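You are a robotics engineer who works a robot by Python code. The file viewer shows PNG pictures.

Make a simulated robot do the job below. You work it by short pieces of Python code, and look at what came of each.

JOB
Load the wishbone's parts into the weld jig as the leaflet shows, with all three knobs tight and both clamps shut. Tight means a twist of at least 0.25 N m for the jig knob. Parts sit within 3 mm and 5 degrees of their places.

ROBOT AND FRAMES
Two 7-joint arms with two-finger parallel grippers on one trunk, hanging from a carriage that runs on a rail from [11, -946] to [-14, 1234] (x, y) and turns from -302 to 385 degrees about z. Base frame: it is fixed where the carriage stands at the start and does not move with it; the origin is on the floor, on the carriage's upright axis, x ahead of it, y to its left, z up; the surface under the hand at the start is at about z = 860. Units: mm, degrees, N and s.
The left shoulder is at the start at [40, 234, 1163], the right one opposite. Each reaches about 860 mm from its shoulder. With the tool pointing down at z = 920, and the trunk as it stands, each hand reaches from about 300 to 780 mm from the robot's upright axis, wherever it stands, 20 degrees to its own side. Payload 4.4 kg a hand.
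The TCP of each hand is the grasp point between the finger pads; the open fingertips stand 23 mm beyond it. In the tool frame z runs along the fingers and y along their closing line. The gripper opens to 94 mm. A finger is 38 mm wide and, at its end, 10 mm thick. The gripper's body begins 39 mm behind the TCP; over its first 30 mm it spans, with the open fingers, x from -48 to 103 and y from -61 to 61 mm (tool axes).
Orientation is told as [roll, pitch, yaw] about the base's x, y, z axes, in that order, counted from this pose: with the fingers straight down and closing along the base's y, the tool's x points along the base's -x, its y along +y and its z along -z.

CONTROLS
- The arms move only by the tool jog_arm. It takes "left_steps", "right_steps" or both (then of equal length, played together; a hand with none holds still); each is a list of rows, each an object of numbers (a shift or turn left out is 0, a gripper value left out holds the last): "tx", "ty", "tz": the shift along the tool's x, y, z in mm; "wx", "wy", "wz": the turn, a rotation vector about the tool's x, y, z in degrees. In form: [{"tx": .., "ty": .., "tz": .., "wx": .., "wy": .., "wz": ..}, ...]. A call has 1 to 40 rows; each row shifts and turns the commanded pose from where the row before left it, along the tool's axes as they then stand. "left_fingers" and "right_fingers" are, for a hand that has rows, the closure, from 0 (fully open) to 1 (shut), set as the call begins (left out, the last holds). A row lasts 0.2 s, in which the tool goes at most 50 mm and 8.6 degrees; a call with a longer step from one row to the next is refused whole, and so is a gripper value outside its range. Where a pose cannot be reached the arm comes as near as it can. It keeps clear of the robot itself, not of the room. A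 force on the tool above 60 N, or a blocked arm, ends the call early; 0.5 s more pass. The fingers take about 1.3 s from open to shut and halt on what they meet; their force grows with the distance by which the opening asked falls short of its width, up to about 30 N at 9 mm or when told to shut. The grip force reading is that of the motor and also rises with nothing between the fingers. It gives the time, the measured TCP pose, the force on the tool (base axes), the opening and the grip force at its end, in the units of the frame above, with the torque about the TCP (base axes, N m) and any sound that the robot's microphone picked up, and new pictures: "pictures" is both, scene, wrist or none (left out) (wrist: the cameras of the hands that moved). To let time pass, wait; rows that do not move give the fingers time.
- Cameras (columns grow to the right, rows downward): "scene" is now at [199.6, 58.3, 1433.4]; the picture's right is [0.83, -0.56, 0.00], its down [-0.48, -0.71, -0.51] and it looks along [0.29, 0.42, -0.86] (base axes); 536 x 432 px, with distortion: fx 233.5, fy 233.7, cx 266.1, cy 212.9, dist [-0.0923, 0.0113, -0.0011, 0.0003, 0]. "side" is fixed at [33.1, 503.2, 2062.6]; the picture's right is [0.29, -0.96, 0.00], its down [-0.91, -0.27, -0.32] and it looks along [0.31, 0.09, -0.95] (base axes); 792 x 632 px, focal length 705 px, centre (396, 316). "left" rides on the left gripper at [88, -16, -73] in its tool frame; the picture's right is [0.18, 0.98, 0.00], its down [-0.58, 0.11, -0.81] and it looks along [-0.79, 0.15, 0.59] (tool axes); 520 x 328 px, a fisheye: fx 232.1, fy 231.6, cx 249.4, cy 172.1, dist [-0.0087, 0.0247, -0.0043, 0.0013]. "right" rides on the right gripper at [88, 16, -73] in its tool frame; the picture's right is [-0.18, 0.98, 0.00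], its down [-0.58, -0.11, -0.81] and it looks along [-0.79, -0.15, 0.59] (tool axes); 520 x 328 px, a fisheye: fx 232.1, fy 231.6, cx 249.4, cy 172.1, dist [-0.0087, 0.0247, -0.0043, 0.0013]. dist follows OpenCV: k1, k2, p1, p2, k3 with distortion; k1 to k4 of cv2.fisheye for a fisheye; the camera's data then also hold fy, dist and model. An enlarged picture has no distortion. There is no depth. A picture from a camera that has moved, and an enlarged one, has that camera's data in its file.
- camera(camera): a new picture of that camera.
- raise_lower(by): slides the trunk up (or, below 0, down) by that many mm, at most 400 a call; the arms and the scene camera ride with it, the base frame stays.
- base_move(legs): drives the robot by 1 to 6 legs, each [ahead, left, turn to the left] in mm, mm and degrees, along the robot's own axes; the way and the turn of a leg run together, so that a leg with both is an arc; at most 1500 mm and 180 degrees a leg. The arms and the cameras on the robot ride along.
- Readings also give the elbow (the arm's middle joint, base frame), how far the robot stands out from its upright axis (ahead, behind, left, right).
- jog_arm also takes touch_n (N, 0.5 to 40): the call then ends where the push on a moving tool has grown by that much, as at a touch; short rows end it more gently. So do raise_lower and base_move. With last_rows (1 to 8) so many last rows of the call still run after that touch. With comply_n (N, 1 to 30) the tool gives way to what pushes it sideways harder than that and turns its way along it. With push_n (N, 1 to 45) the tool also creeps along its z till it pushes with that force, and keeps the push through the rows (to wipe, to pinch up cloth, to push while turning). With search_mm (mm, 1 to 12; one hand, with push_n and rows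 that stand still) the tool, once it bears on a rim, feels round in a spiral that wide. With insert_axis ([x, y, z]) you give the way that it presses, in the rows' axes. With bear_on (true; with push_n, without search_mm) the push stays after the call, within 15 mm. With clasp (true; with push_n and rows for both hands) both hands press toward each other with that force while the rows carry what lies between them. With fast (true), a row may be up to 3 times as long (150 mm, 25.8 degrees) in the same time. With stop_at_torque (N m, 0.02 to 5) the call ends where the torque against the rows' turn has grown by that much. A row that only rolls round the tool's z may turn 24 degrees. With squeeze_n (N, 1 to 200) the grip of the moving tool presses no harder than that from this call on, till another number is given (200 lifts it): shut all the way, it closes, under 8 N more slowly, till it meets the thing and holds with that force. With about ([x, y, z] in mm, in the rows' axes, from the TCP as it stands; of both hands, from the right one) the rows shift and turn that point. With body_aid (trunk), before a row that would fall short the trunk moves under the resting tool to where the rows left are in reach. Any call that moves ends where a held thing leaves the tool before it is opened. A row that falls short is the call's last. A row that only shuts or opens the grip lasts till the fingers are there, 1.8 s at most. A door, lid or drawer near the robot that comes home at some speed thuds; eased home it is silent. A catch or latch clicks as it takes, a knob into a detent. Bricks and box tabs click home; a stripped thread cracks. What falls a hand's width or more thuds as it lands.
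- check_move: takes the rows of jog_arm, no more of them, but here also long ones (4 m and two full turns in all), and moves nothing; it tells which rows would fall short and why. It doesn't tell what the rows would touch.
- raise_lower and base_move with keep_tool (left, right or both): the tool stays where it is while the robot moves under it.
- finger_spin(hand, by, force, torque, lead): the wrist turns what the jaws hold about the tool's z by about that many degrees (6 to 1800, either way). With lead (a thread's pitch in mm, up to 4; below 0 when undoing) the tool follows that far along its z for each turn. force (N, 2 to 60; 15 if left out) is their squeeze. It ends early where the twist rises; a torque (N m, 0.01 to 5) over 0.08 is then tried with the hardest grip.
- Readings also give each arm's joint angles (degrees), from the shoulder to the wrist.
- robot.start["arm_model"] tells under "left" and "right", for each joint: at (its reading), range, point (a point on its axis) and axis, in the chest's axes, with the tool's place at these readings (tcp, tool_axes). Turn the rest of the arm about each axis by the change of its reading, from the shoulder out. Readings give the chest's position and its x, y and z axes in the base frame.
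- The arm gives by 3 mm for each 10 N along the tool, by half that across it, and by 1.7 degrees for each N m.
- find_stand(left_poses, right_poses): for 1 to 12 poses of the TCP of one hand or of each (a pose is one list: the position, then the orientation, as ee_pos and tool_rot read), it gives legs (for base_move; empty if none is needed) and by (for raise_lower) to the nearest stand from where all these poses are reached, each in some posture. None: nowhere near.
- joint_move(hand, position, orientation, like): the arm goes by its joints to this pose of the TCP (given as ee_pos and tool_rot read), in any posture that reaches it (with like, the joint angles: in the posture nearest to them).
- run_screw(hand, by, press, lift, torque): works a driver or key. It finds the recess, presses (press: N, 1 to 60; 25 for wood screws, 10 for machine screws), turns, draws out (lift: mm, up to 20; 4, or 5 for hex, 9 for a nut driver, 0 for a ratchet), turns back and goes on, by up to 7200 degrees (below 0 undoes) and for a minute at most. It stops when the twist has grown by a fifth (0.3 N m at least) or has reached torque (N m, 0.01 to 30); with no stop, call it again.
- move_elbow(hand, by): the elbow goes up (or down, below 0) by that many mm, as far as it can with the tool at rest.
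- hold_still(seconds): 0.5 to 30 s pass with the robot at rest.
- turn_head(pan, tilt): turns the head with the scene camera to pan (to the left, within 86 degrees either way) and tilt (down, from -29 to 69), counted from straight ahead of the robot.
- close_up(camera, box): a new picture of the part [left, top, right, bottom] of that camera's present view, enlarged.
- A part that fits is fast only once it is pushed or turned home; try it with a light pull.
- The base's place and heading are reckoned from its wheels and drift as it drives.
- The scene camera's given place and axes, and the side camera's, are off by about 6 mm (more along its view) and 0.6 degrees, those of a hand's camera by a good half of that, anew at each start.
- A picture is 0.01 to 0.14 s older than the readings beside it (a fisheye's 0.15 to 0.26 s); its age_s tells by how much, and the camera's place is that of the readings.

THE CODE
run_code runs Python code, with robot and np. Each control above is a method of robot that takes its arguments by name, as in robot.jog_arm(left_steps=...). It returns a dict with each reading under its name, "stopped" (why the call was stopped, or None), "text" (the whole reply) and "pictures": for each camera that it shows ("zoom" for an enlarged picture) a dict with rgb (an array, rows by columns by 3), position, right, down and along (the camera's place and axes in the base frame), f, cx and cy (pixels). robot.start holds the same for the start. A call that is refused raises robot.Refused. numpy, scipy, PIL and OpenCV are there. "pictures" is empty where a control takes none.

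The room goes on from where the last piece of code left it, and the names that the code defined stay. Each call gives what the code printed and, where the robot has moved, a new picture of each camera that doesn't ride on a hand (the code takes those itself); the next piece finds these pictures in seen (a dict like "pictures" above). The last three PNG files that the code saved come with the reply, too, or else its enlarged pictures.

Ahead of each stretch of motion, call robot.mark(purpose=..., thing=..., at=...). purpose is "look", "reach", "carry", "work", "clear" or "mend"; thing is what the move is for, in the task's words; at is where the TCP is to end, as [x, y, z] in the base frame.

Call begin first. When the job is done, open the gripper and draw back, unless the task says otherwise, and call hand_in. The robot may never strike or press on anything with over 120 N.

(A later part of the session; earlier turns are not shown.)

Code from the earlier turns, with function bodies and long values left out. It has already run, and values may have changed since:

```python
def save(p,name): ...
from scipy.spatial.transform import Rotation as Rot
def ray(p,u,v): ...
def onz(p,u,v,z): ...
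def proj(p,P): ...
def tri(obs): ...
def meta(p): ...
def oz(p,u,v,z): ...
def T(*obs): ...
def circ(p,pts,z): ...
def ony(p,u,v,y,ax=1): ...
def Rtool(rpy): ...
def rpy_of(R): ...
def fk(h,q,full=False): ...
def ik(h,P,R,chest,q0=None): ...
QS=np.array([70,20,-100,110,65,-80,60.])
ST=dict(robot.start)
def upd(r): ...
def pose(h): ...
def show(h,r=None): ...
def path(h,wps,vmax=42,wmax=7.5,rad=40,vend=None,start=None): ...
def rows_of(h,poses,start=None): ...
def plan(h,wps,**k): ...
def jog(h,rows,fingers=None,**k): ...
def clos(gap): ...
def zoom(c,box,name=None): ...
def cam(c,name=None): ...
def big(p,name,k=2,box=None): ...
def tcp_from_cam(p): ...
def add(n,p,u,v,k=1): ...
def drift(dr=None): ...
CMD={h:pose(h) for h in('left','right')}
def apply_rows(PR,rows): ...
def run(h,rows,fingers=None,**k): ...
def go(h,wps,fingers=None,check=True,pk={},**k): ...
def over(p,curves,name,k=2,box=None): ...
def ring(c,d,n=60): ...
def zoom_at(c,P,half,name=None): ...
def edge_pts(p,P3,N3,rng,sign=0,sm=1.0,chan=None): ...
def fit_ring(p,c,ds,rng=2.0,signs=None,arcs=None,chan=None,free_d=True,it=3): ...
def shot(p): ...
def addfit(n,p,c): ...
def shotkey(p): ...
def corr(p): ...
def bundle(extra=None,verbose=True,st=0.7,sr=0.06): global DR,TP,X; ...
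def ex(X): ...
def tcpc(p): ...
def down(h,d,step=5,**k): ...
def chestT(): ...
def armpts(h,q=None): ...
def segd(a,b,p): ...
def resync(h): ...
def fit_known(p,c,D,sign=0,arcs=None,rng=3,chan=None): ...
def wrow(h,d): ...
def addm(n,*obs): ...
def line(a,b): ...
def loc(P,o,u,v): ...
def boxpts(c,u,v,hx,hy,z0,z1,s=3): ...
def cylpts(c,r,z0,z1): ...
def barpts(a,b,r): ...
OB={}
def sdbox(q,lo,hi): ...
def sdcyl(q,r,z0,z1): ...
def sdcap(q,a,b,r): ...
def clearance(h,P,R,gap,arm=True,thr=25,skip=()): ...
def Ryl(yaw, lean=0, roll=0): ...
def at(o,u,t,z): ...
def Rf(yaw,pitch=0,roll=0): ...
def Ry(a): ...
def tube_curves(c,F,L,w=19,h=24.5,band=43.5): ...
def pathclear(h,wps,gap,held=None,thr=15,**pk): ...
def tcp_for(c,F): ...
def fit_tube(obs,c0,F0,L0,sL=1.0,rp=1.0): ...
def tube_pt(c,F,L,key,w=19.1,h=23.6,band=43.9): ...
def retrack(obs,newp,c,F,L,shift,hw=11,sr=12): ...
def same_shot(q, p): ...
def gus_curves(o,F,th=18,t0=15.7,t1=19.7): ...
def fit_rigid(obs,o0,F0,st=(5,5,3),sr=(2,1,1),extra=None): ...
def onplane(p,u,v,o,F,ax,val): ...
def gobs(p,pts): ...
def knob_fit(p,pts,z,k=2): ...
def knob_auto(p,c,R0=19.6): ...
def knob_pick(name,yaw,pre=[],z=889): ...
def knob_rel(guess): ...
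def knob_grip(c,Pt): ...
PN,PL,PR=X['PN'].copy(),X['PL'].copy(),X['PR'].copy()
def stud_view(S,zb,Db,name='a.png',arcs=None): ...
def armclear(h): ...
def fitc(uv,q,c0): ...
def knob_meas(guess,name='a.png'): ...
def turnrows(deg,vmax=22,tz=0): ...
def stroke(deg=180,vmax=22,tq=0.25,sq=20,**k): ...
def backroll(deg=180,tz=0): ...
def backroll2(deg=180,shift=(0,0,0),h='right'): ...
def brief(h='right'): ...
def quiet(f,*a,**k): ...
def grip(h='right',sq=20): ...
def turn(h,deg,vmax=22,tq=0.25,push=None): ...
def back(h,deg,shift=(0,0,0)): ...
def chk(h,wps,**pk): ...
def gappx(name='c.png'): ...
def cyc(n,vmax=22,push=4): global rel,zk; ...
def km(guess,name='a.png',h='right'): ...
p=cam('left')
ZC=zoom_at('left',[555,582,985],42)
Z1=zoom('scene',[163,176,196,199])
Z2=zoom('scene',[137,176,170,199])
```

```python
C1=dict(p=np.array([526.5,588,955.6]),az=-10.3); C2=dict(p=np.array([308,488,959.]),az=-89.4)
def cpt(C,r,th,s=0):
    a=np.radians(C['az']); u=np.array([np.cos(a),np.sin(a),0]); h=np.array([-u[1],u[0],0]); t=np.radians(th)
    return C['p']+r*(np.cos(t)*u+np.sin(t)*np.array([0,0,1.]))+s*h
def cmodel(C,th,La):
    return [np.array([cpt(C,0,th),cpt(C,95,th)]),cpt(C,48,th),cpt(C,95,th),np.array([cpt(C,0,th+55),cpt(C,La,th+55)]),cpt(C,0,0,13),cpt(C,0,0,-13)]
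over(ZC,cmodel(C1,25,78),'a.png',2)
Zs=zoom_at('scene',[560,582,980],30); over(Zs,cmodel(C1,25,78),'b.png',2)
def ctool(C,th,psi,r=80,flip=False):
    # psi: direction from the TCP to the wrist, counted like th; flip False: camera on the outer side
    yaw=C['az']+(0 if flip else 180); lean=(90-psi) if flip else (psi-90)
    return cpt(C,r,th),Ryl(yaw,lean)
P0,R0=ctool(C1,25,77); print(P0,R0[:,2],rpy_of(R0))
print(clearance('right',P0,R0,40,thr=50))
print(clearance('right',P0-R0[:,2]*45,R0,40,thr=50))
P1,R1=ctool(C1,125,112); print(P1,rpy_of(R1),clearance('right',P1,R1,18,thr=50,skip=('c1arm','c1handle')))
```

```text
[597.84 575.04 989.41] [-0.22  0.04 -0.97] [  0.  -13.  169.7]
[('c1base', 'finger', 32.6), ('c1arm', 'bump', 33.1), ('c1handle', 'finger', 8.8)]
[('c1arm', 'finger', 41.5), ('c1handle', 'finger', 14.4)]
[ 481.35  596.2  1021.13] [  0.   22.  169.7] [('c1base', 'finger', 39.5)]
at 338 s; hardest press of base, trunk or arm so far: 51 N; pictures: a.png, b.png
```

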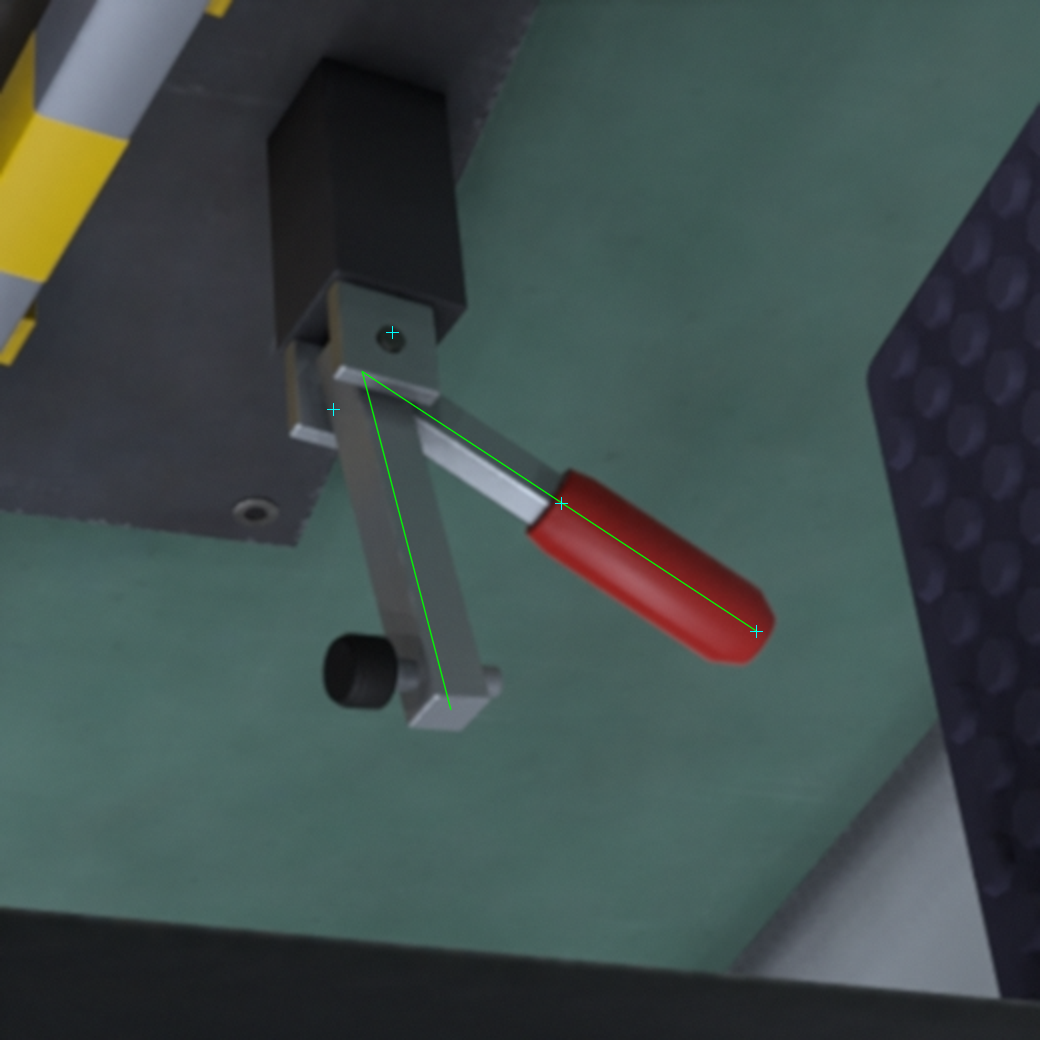

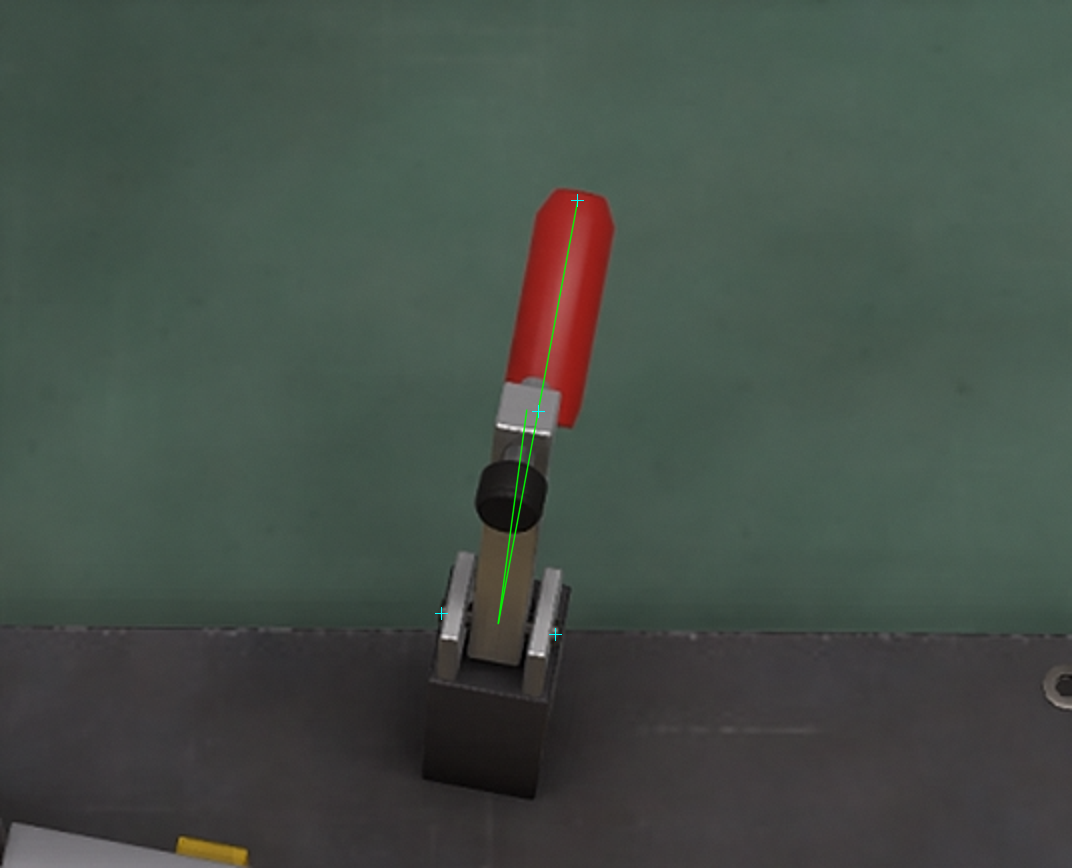

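```python
robot.mark(purpose='clear',thing='jig knob',at=[255,588,1040])
quiet(run,'right',[{}],fingers=clos(52)); brief(); resync('right')
P0,R0=ctool(C1,25,77,76); P=CMD['right'][0]
H=P0-R0[:,2]*42
wps=[([P[0]+3,P[1],1045],[0,0,224]),([400,592,1095],[0,0,200]),([585,578,1100],Ryl(174,-8)),(H,R0)]
w=pathclear('right',wps,52,thr=35,rad=45); print(w); print(chk('right',wps+[(P0,R0)],rad=45))
assert all(v>14 for (n,_),v in w.items() if n not in('PN','btube','rtube','c1handle'))
robot.mark(purpose='reach',thing='far clamp',at=list(map(float,P0)))
go('right',wps,fingers=clos(52),pk=dict(rad=45)); armclear('right')
Z=zoom_at('right',cpt(C1,60,25),70); over(Z,cmodel(C1,25,78),'a.png',2); print(tcp_from_cam(Z)[0]-H)
```

```text
right t 339.2 pos [248.7, 587.2, 964.2] yaw -134.7 F [0.0, 0.1, -0.7] Tq [0.03, -0.01, -0.01] gap 52.3 J7 -109.6 elb 1220.1 | None []
{('PN', 'finger'): 19.1, ('pins', 'finger'): 34.5, ('btube', 'finger'): 23.1, ('rtube', 'finger'): 25.4, ('c1arm', 'finger'): 33.9, ('c1handle', 'finger'): 16.2}
(16, 'every row is in reach')
right t 342.7 pos [ 604.   573.6 1028.3] rot [ -0.1 -12.7 169.7] F [0.  0.1 0.7] Tq [ 0.01 -0.03 -0.03] gap 52.3 grip 0.0 q [  72.    6.  -92.   48.   90.  -83. -128.] | stopped: None
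   > right joints allow a turn about the tool's z of: [300.0, -40.0]
   > hardest press of base, trunk or arm so far: 51 N
   > stops so far: 1
   meas-cmd [ 0.43 -0.39 -0.34] [ 0.04 -0.31 -0.02]
elbow [395.0, 372.4, 1276.5] []
[ 1.41  1.59 -0.21]
at 343 s; hardest press of base, trunk or arm so far: 51 N; pictures: scene, side, a.png
```

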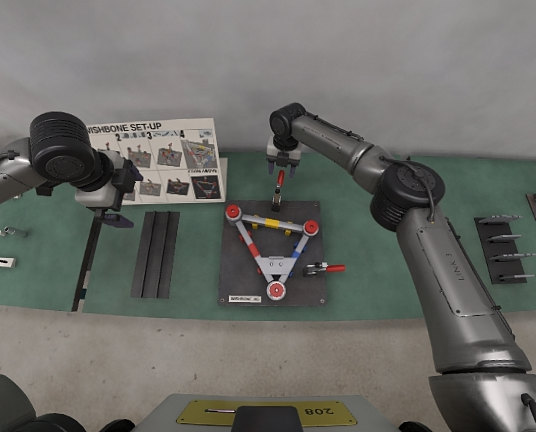

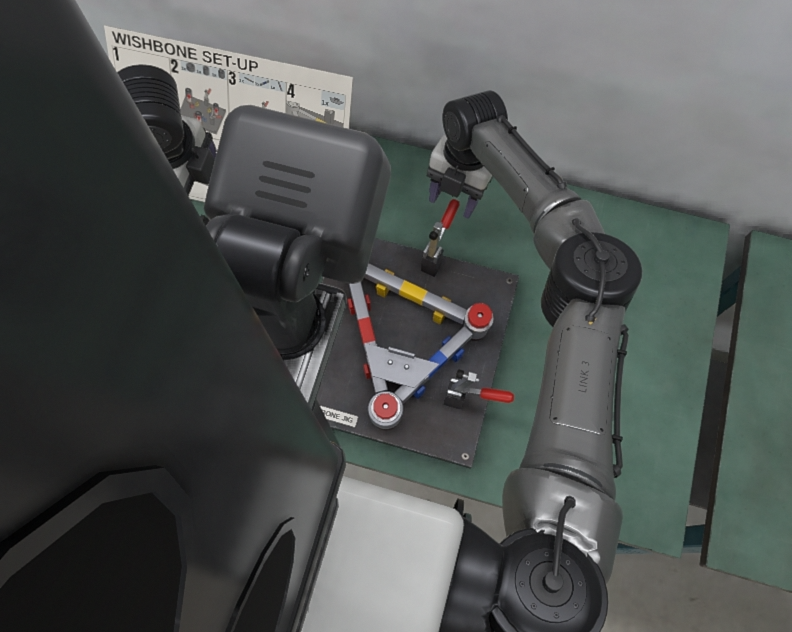

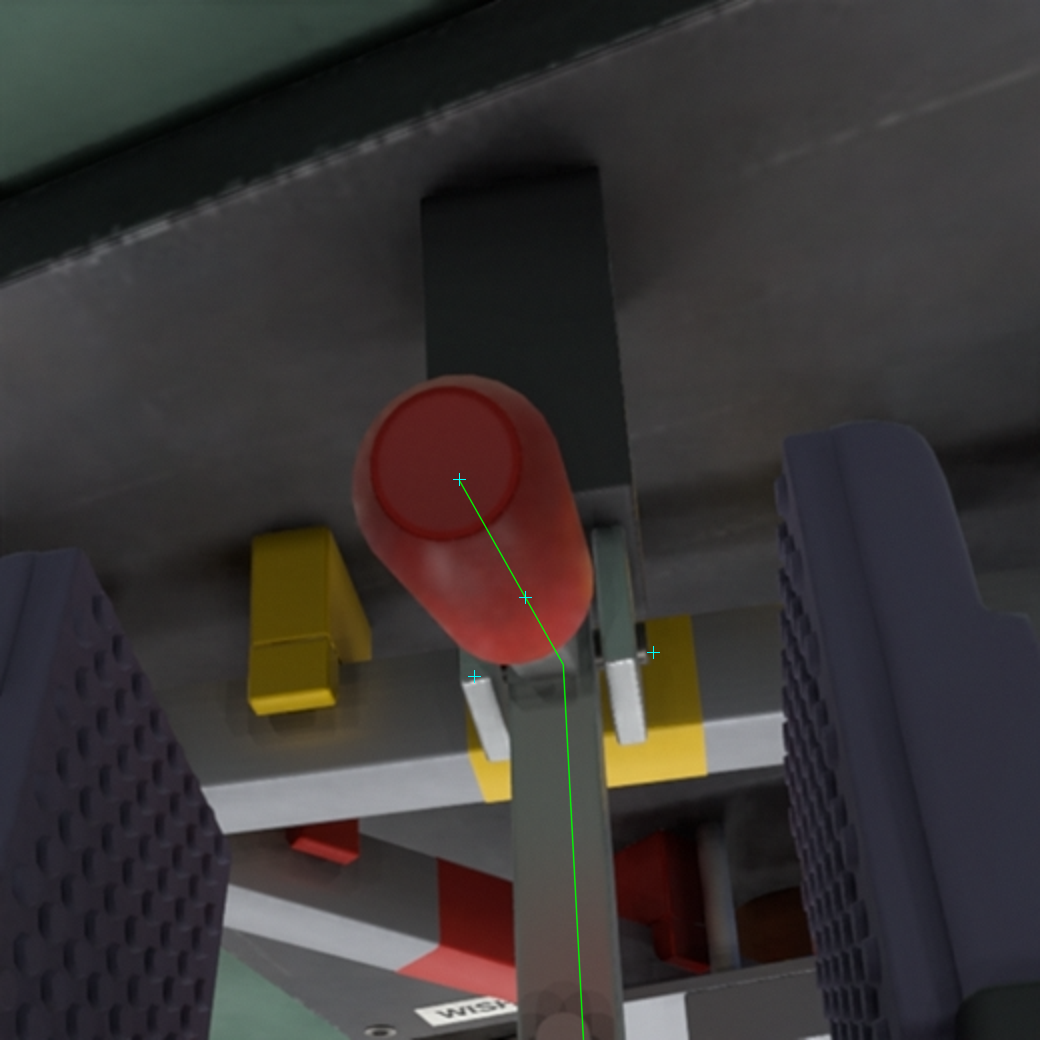

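```python
hh=cpt(C1,0,0,1)-C1['p']
go('right',[(P0-0.6*hh,R0)],fingers=clos(40),pk=dict(vmax=24))
quiet(run,'right',[{}],fingers=1.0,squeeze_n=200); brief(); armclear('right')
Z=zoom_at('right',cpt(C1,70,25),80); over(Z,cmodel(C1,25,78),'a.png',2); print(tcp_from_cam(Z)[0]-P0, pose('right')[0]-P0)
ZC=zoom_at('left',[555,582,985],42); over(ZC,cmodel(C1,25,78)+[P0],'b.png',2)
```

```text
right t 344.2 pos [593.1 573.5 986.4] rot [  0.  -12.7 169.7] F [ 0.7 -0.2 -0.3] Tq [ 0.01  0.05 -0.01] gap 40.2 grip 0.1 q [  69.    6.  -93.   46.   88.  -80. -129.] | stopped: None
   > right joints allow a turn about the tool's z of: [300.0, -40.0]
   > hardest press of base, trunk or arm so far: 51 N
   > stops so far: 1
   meas-cmd [-1.06 -1.59 -1.32] [-0.05 -0.3   0.  ]
  right t 344.9 pos [594.9, 575.4, 987.1] yaw 169.6 F [0.7, 2.6, -0.4] Tq [0.03, -0.06, -0.01] gap 17.8 J7 -128.7 elb 1251.8 | None []
elbow [381.9, 381.6, 1251.8] []
[-0.79 -0.83 -1.23] [ 0.63 -0.28 -0.62]
at 345 s; hardest press of base, trunk or arm so far: 51 N; pictures: scene, side, a.png, b.png
```

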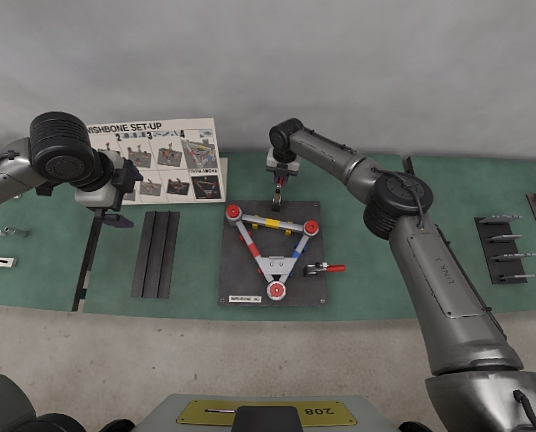

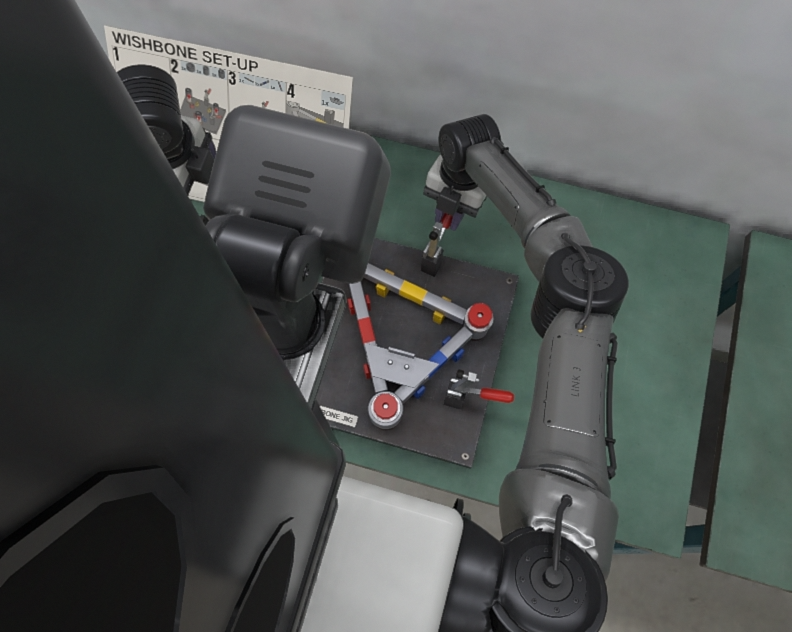

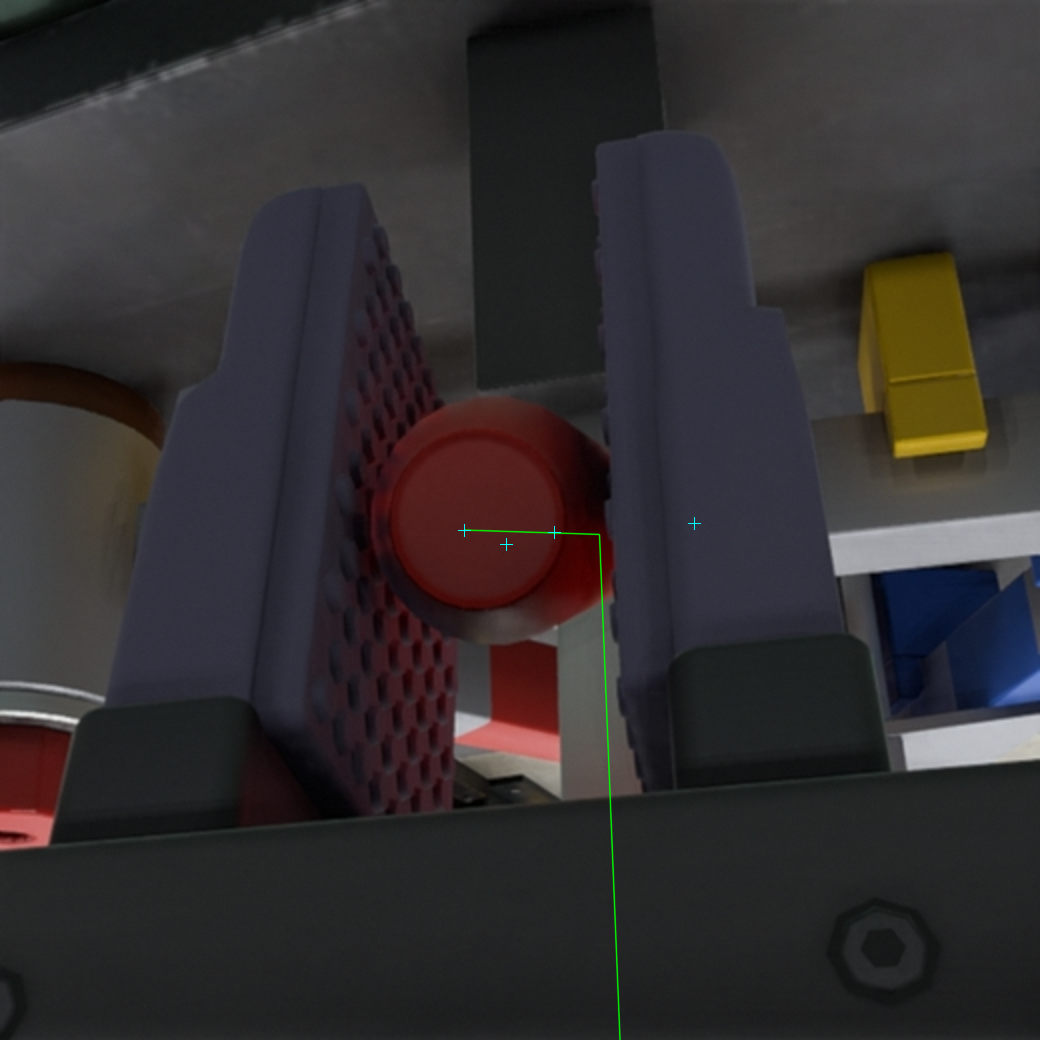

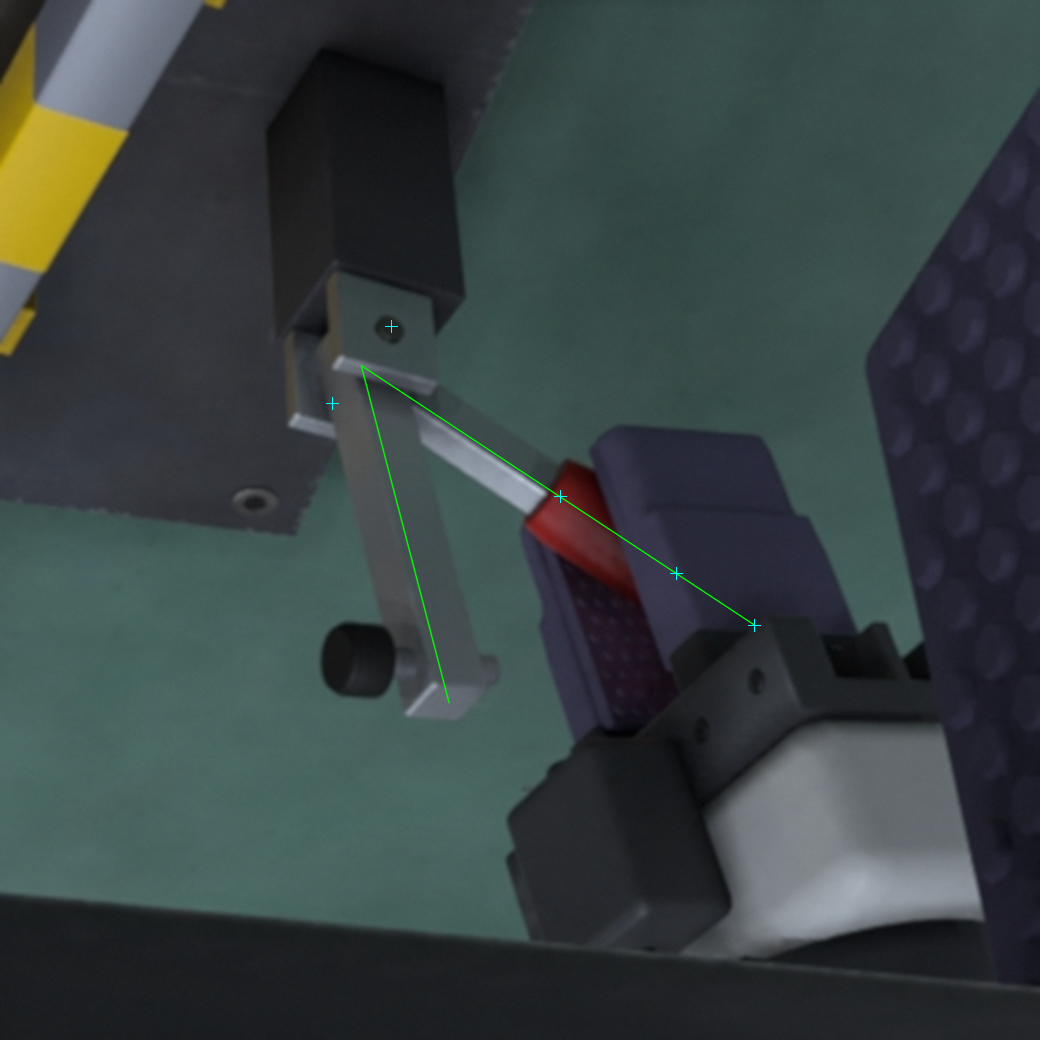

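```python
def arc(C,th0,th1,psi_of,r=76,vmax=8.5,flip=False,off=np.zeros(3),v0=3,v1=3):
    n=1
    while True:
        v=np.array([min(vmax,v0*(i+1),v1*(n-i)) for i in range(n)],float)
        if v.sum()>=abs(th1-th0): break
        n+=1
    th=th0+np.cumsum(v)*(th1-th0)/v.sum()
    out=[]
    for t in th:
        P,R=ctool(C,t,psi_of(t),r,flip); out.append((P+off,R))
    return out
psi1=lambda t:77+(t-25)*0.36
off1=CMD['right'][0]-P0+0.3*hh; print(off1)
ps=arc(C1,25,108,psi1,off=off1); rows=rows_of('right',ps,start=CMD['right'])
t=robot.check_move(right_steps=rows)['text']; print(len(rows),t); assert 'every row' in t
robot.mark(purpose='work',thing='far clamp',at=list(map(float,cpt(C1,76,125))))
r=run('right',rows); armclear('right')
ZC=zoom_at('left',[500,590,975],42); over(ZC,cmodel(C1,108,78)+[pose('right')[0]],'b.png',2)
p=cam('right'); big(p,'a.png')
```

```text
[-0.05 -0.3   0.  ]
12 every row is in reach
right t 347.6 pos [ 505.8  591.4 1028.5] rot [  0.   17.4 169.7] F [ 4.8  7.1 -1.7] Tq [-0.75 -0.08 -0.13] gap 17.9 grip 29.5 q [  76.   18. -105.   96.   56.  -74.  -82.] | stopped: None
   > right joints allow a turn about the tool's z of: [310.0, -100.0]
   > hardest press of base, trunk or arm so far: 51 N
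   > stops so far: 1
   meas-cmd [ 2.46 -0.5   0.62] [-0.09 -0.51 -0.  ]
elbow [389.7, 298.3, 1289.7] []
at 348 s; hardest press of base, trunk or arm so far: 51 N; pictures: scene, side, b.png, a.png
```

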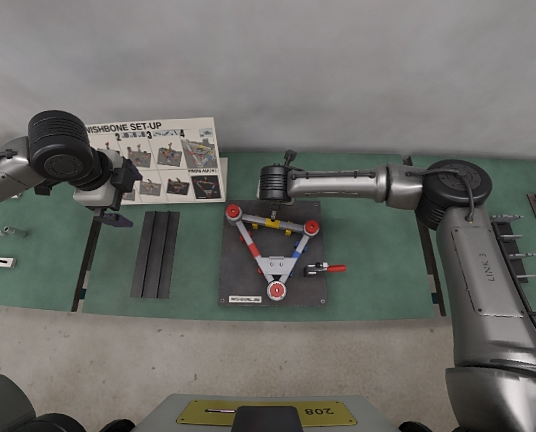

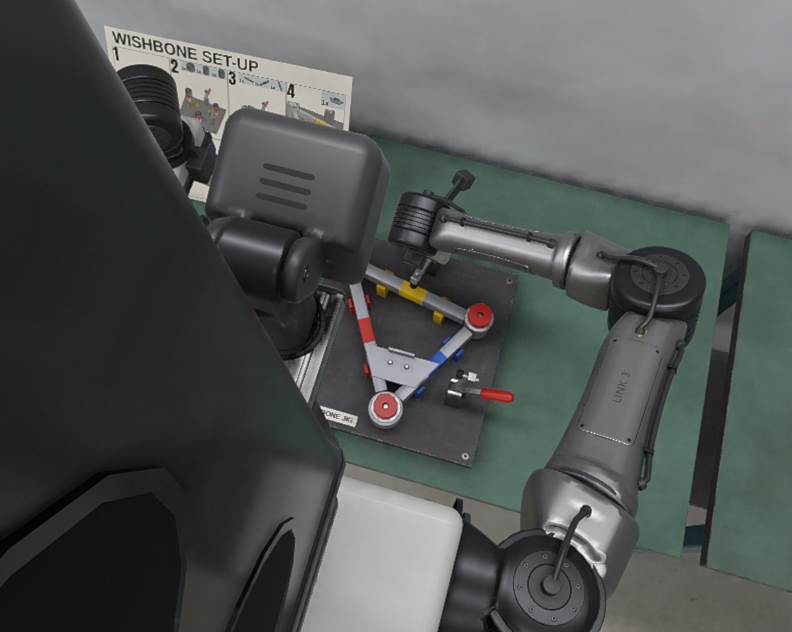

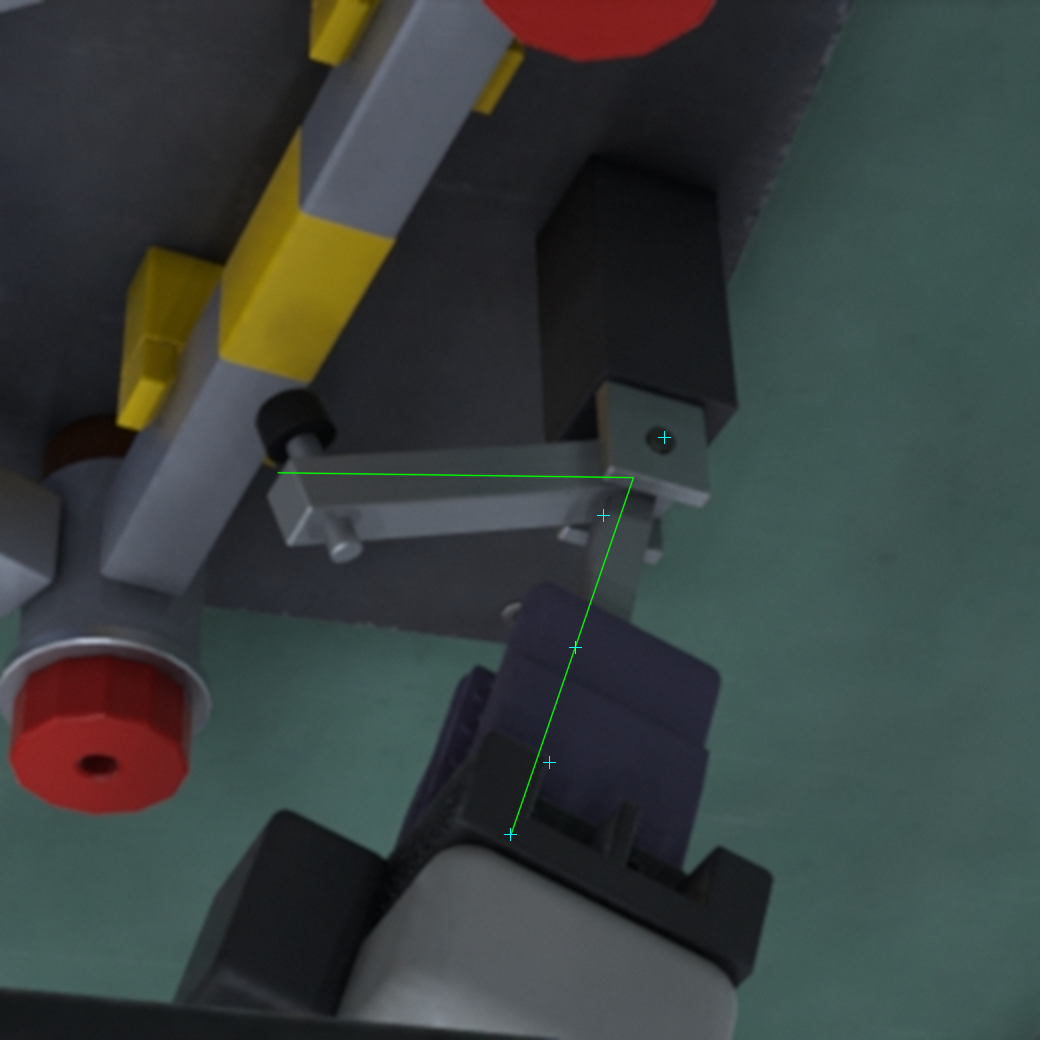

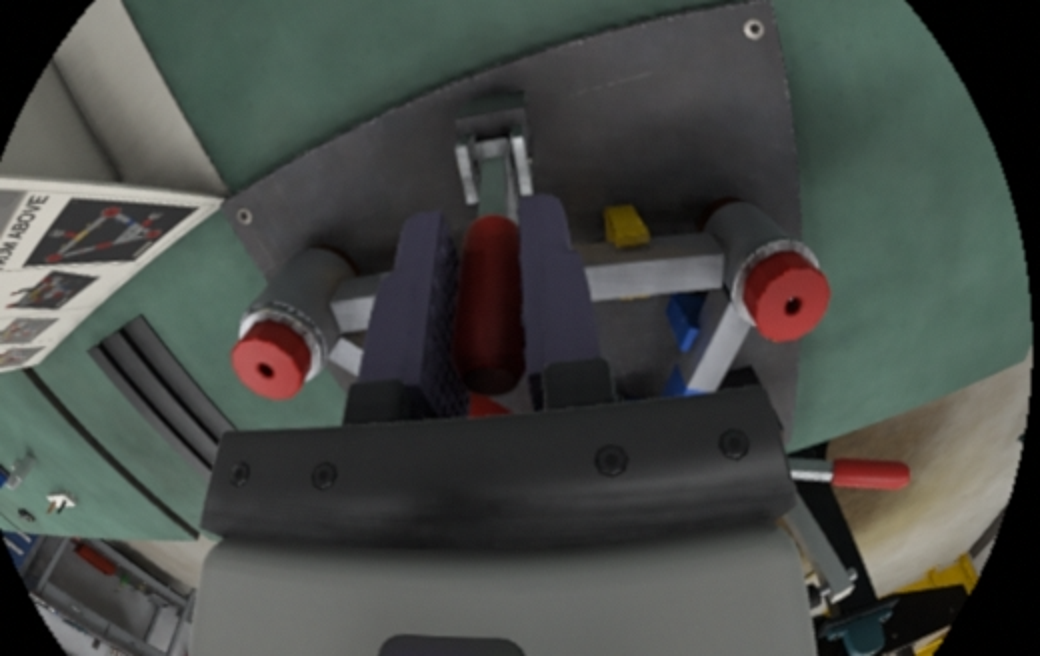

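```python
off1=off1+1.3*hh
psi1b=lambda t:psi1(108)+(t-108)*0.7
ps=arc(C1,108,132,psi1b,off=off1,vmax=3,v0=2,v1=1.5); rows=rows_of('right',ps,start=CMD['right'])
t=robot.check_move(right_steps=rows)['text']; print(len(rows),t); assert 'every row' in t
r=run('right',rows,touch_n=22); armclear('right')
def th_of(C,P):
    d=np.array(P)-C['p']; u=cpt(C,1,0)-C['p']; return round(float(np.degrees(np.arctan2(d[2],d@u))),1),round(float(np.hypot(d[2],d@u)),1)
print(th_of(C1,pose('right')[0]))
ZC=zoom_at('left',[490,592,965],36); over(ZC,cmodel(C1,125,78),'b.png',2)
```

```text
9 every row is in reach
right t 349.9 pos [ 481.   595.5 1015.6] rot [ -0.2  34.  169.2] F [ 8.3 -1.5  9.1] Tq [-0.62  0.24 -0.57] gap 17.8 grip 29.8 q [  74.   16. -111.  103.   35.  -81.  -66.] | stopped: None
   > right joints allow a turn about the tool's z of: [290.0, -130.0]
   > heard: click
   > hardest press of base, trunk or arm so far: 51 N
   > stops so far: 1
   meas-cmd [ 4.36 -2.58  3.52] [ 0.1  -0.35 -0.39]
elbow [386.8, 313.3, 1271.3] []
(127.5, 75.7)
at 350 s; hardest press of base, trunk or arm so far: 51 N; pictures: scene, side, b.png
```

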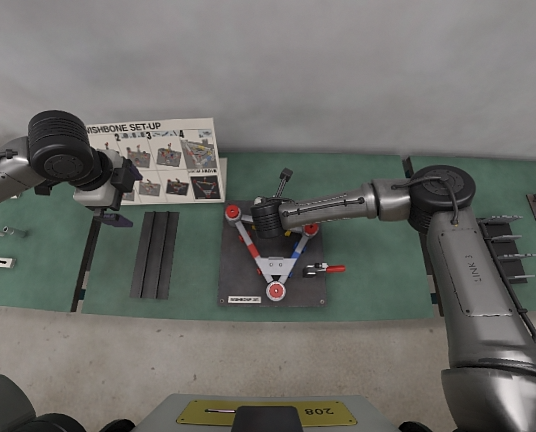

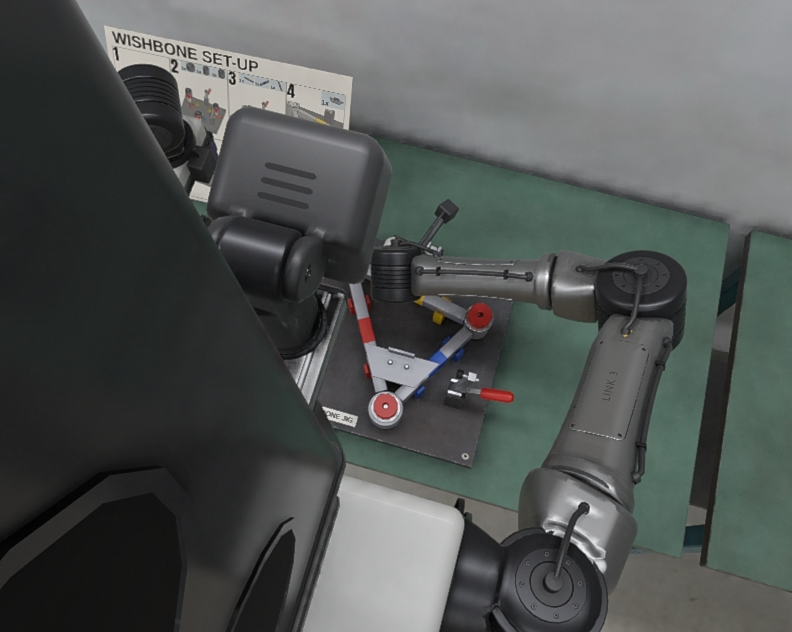

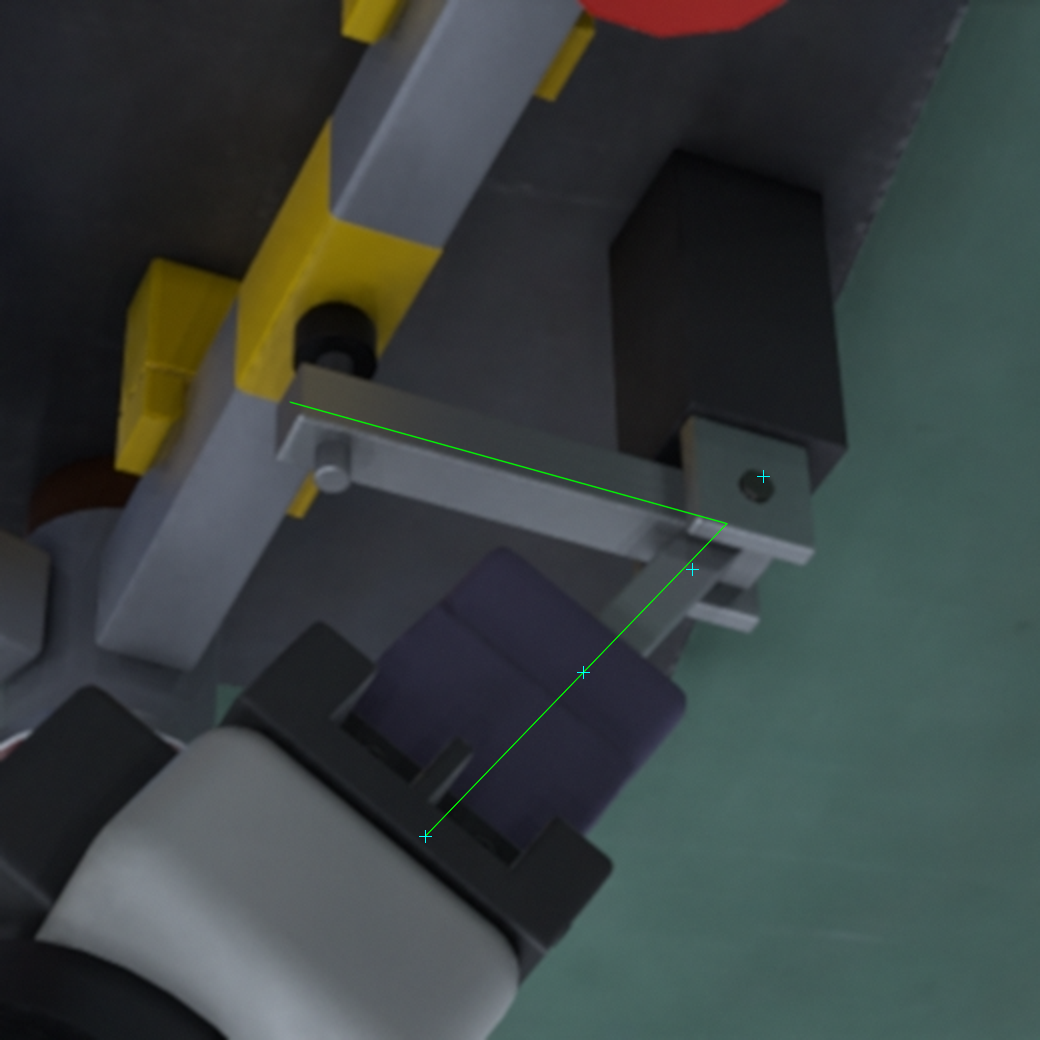

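```python
def rot_cloud(W,C,deg):
    h=cpt(C,0,0,1)-C['p']; return Rot.from_rotvec(-h*np.radians(deg)).apply(W-C['p'])+C['p']
if 'OB0' not in globals(): OB0={k:v.copy() for k,v in OB.items()}
for n in('c1arm','c1handle'): OB[n]=rot_cloud(OB0[n],C1,100)
print(OB['c1handle'].min(0),OB['c1handle'].max(0),OB['c1arm'].min(0),OB['c1arm'].max(0))
for n,S,z in(('kL',PL,972),('kR',PR,966),('kN',PN,957)):
    OB[n]=np.array([[S[0]+r*np.cos(a),S[1]+r*np.sin(a),z] for r in(0,10,20) for a in np.radians(np.arange(0,360,20))])
for psi in (45,55,65,75):
    P0,R0=ctool(C2,25,psi,76); print(psi,clearance('right',P0,R0,40,thr=40),clearance('right',P0-R0[:,2]*42,R0,44,thr=30))
Zs=zoom_at('scene',[308,450,990],26); over(Zs,cmodel(C2,25,97),'a.png',2)
Zd=zoom_at('side',[308,450,990],50); over(Zd,cmodel(C2,25,97),'b.png',1)
p=cam('right'); over(p,cmodel(C2,25,97),'c.png',2)
```

```text
[465.78 582.16 952.3 ] [ 531.5   608.66 1038.85] [448.71 579.69 934.44] [528.11 611.11 964.14]
45 [('c2base', 'finger', 28.6), ('c2arm', 'finger', 30.8), ('c2handle', 'finger', 9.8)] [('c2handle', 'finger', 11.9)]
55 [('c2base', 'finger', 26.4), ('c2arm', 'finger', 32.4), ('c2handle', 'finger', 9.8)] [('c2handle', 'finger', 12.0)]
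65 [('c2base', 'finger', 25.9), ('c2arm', 'bump', 28.7), ('c2handle', 'finger', 9.8)] [('c2handle', 'finger', 12.4)]
75 [('c2base', 'finger', 27.4), ('c2arm', 'bump', 15.5), ('c2handle', 'finger', 9.8)] [('c2handle', 'finger', 13.2)]
at 350 s; hardest press of base, trunk or arm so far: 51 N; pictures: a.png, b.png, c.png
```

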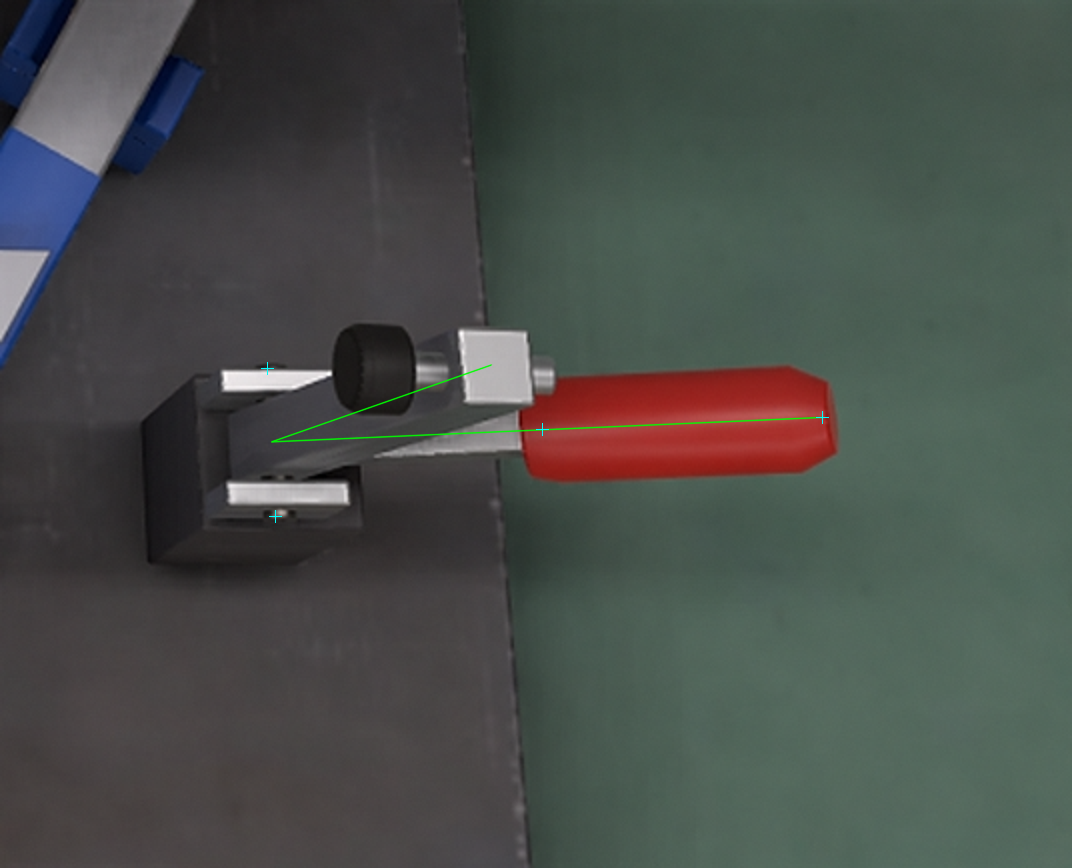

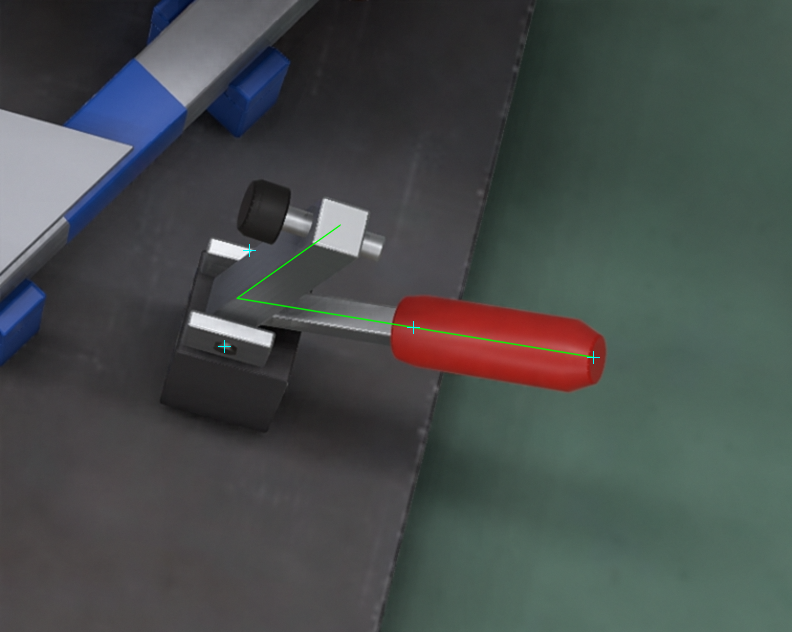

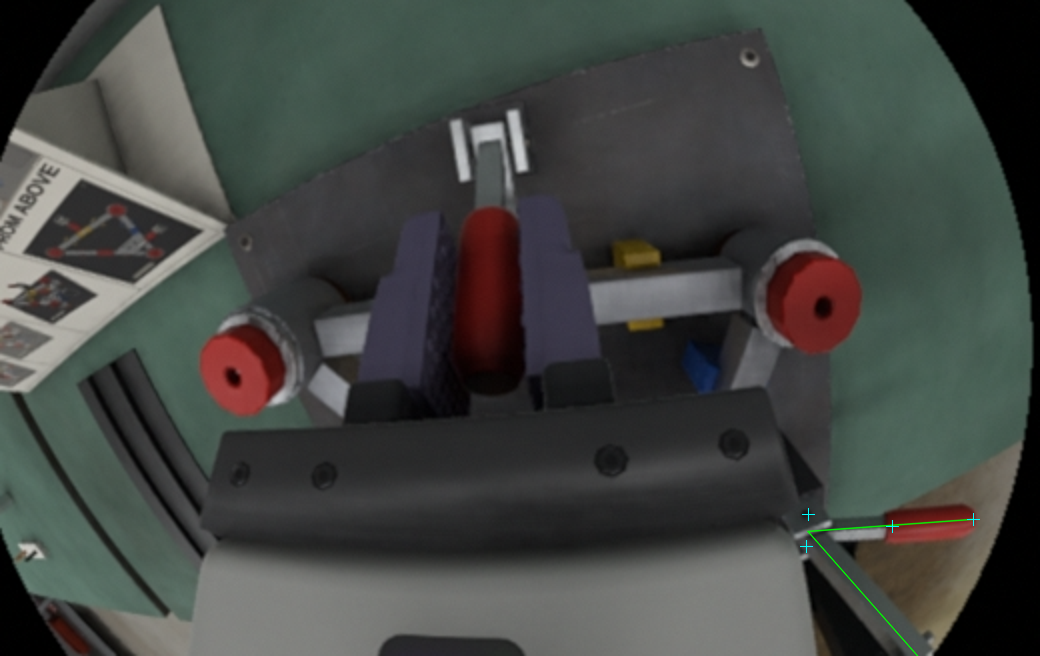

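```python
P0,R0=ctool(C2,25,60,76); H=P0-R0[:,2]*42
P,R=CMD['right']; Pm=pose('right')[0]
wps=[(P-R[:,2]*62+[0,0,4],R),([405,470,1090],Ryl(135,8)),([330,385,1075],Ryl(98,-22)),(H,R0)]
print(pathclear('right',wps,44,thr=35,rad=45)); print(chk('right',wps+[(P0,R0)],rad=45))
for psiE in (98,106,114):
    ps=path('right',wps+[(P0,R0)],start=CMD['right'],rad=45)+arc(C2,25,132,lambda t:60+(t-25)*(psiE-60)/107,vmax=10,v0=10,v1=10)
    rows=rows_of('right',ps,start=CMD['right']); print(psiE,len(rows),robot.check_move(right_steps=rows)['text'][:200])
    Pe,Re=ps[-1]; cc,Rc=chestT(); q_,e,el=ik('right',Rc.T@(Pe-cc),Rc.T@Re,np.zeros(3),QS); print(np.round(q_),Rc@el+cc,clearance('right',Pe,Re,18,thr=50,skip=('c2arm','c2handle')))
cc,Rc=chestT(); q_,e,el=ik('right',Rc.T@(P0-cc),Rc.T@R0,np.zeros(3),QS); print(np.round(q_),Rc@el+cc)
```

```text
{('c1arm', 'finger'): 34.0, ('c1handle', 'finger'): 11.5, ('c2handle', 'finger'): 12.2}
(19, 'every row is in reach')
98 30 every row is in reach
[  71.   24. -110.  123.   62.  -85.   16.] [ 370.23  252.55 1262.73] [('c2base', 'finger', 30.3), ('pins', 'finger', 49.6), ('kN', 'finger', 45.1)]
106 30 every row is in reach
[  76.   19. -116.  121.   67.  -88.   19.] [ 388.06  287.42 1283.71] [('c2base', 'finger', 31.9), ('pins', 'finger', 49.1), ('kN', 'finger', 45.5)]
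114 30 every row is in reach
[  79.   13. -120.  118.   73.  -90.   21.] [ 399.28  322.23 1299.57] [('c2base', 'finger', 34.3), ('pins', 'finger', 49.5), ('kN', 'finger', 46.8)]
[ 25.  60. -64. 126.  64. -55. -34.] [ 142.77   66.   1202.53]
at 350 s; hardest press of base, trunk or arm so far: 51 N; pictures: scene, side
```

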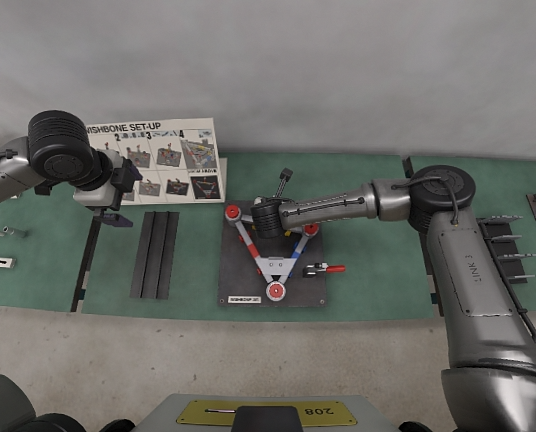

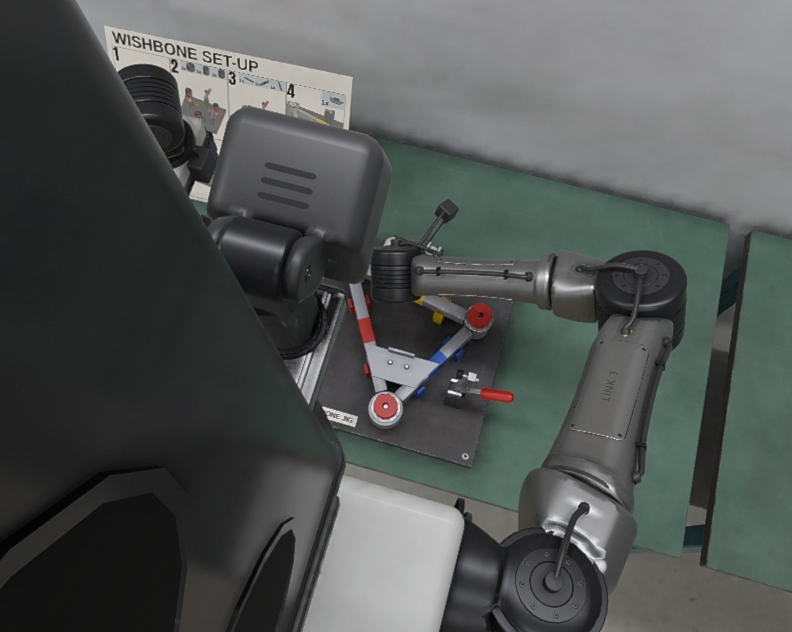

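```python
robot.mark(purpose='clear',thing='far clamp',at=list(map(float,P-R[:,2]*80)))
quiet(run,'right',[{}],fingers=clos(46)); brief(); resync('right'); P,R=CMD['right']
wps=[(P-R[:,2]*85+[3,0,4],R),([405,465,1092],Ryl(135,8)),([330,385,1075],Ryl(98,-22)),(H,R0)]
w=pathclear('right',wps,46,thr=35,rad=40); print(w); assert min(w.values())>9
robot.mark(purpose='reach',thing='near clamp',at=list(map(float,P0)))
go('right',wps,pk=dict(rad=40)); armclear('right')
Z=zoom_at('right',cpt(C2,60,25),70); over(Z,cmodel(C2,25,97),'a.png',2); print(tcp_from_cam(Z)[0]-H)
ZC=zoom_at('left',[490,592,965],36); over(ZC,cmodel(C1,125,78),'b.png',2)
```

```text
right t 351.6 pos [480.4, 595.7, 1016.9] yaw 169.2 F [0.3, -0.2, -0.2] Tq [0.0, -0.03, 0.01] gap 46.0 J7 -66.2 elb 1273.2 | None []
{('c1handle', 'finger'): 11.9, ('c2handle', 'finger'): 13.1}
right t 355.9 pos [ 306.5  399.5 1023.6] rot [  0.2 -29.8  90.7] F [-0.7  0.4  0.3] Tq [-0.01 -0.02  0.  ] gap 46.0 grip 0.1 q [ 49.  67. -89. 129.  69. -46. -31.] | stopped: None
   > right joints allow a turn about the tool's z of: [210.0, -140.0]
   > hardest press of base, trunk or arm so far: 51 N
   > stops so far: 1
   meas-cmd [-2.44  1.37 -3.89] [-0.2   0.17  0.2 ]
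elbow [168.5, 43.2, 1280.6] []
[-0.89  1.96 -3.07]
at 356 s; hardest press of base, trunk or arm so far: 51 N; pictures: scene, side, a.png, b.png
```

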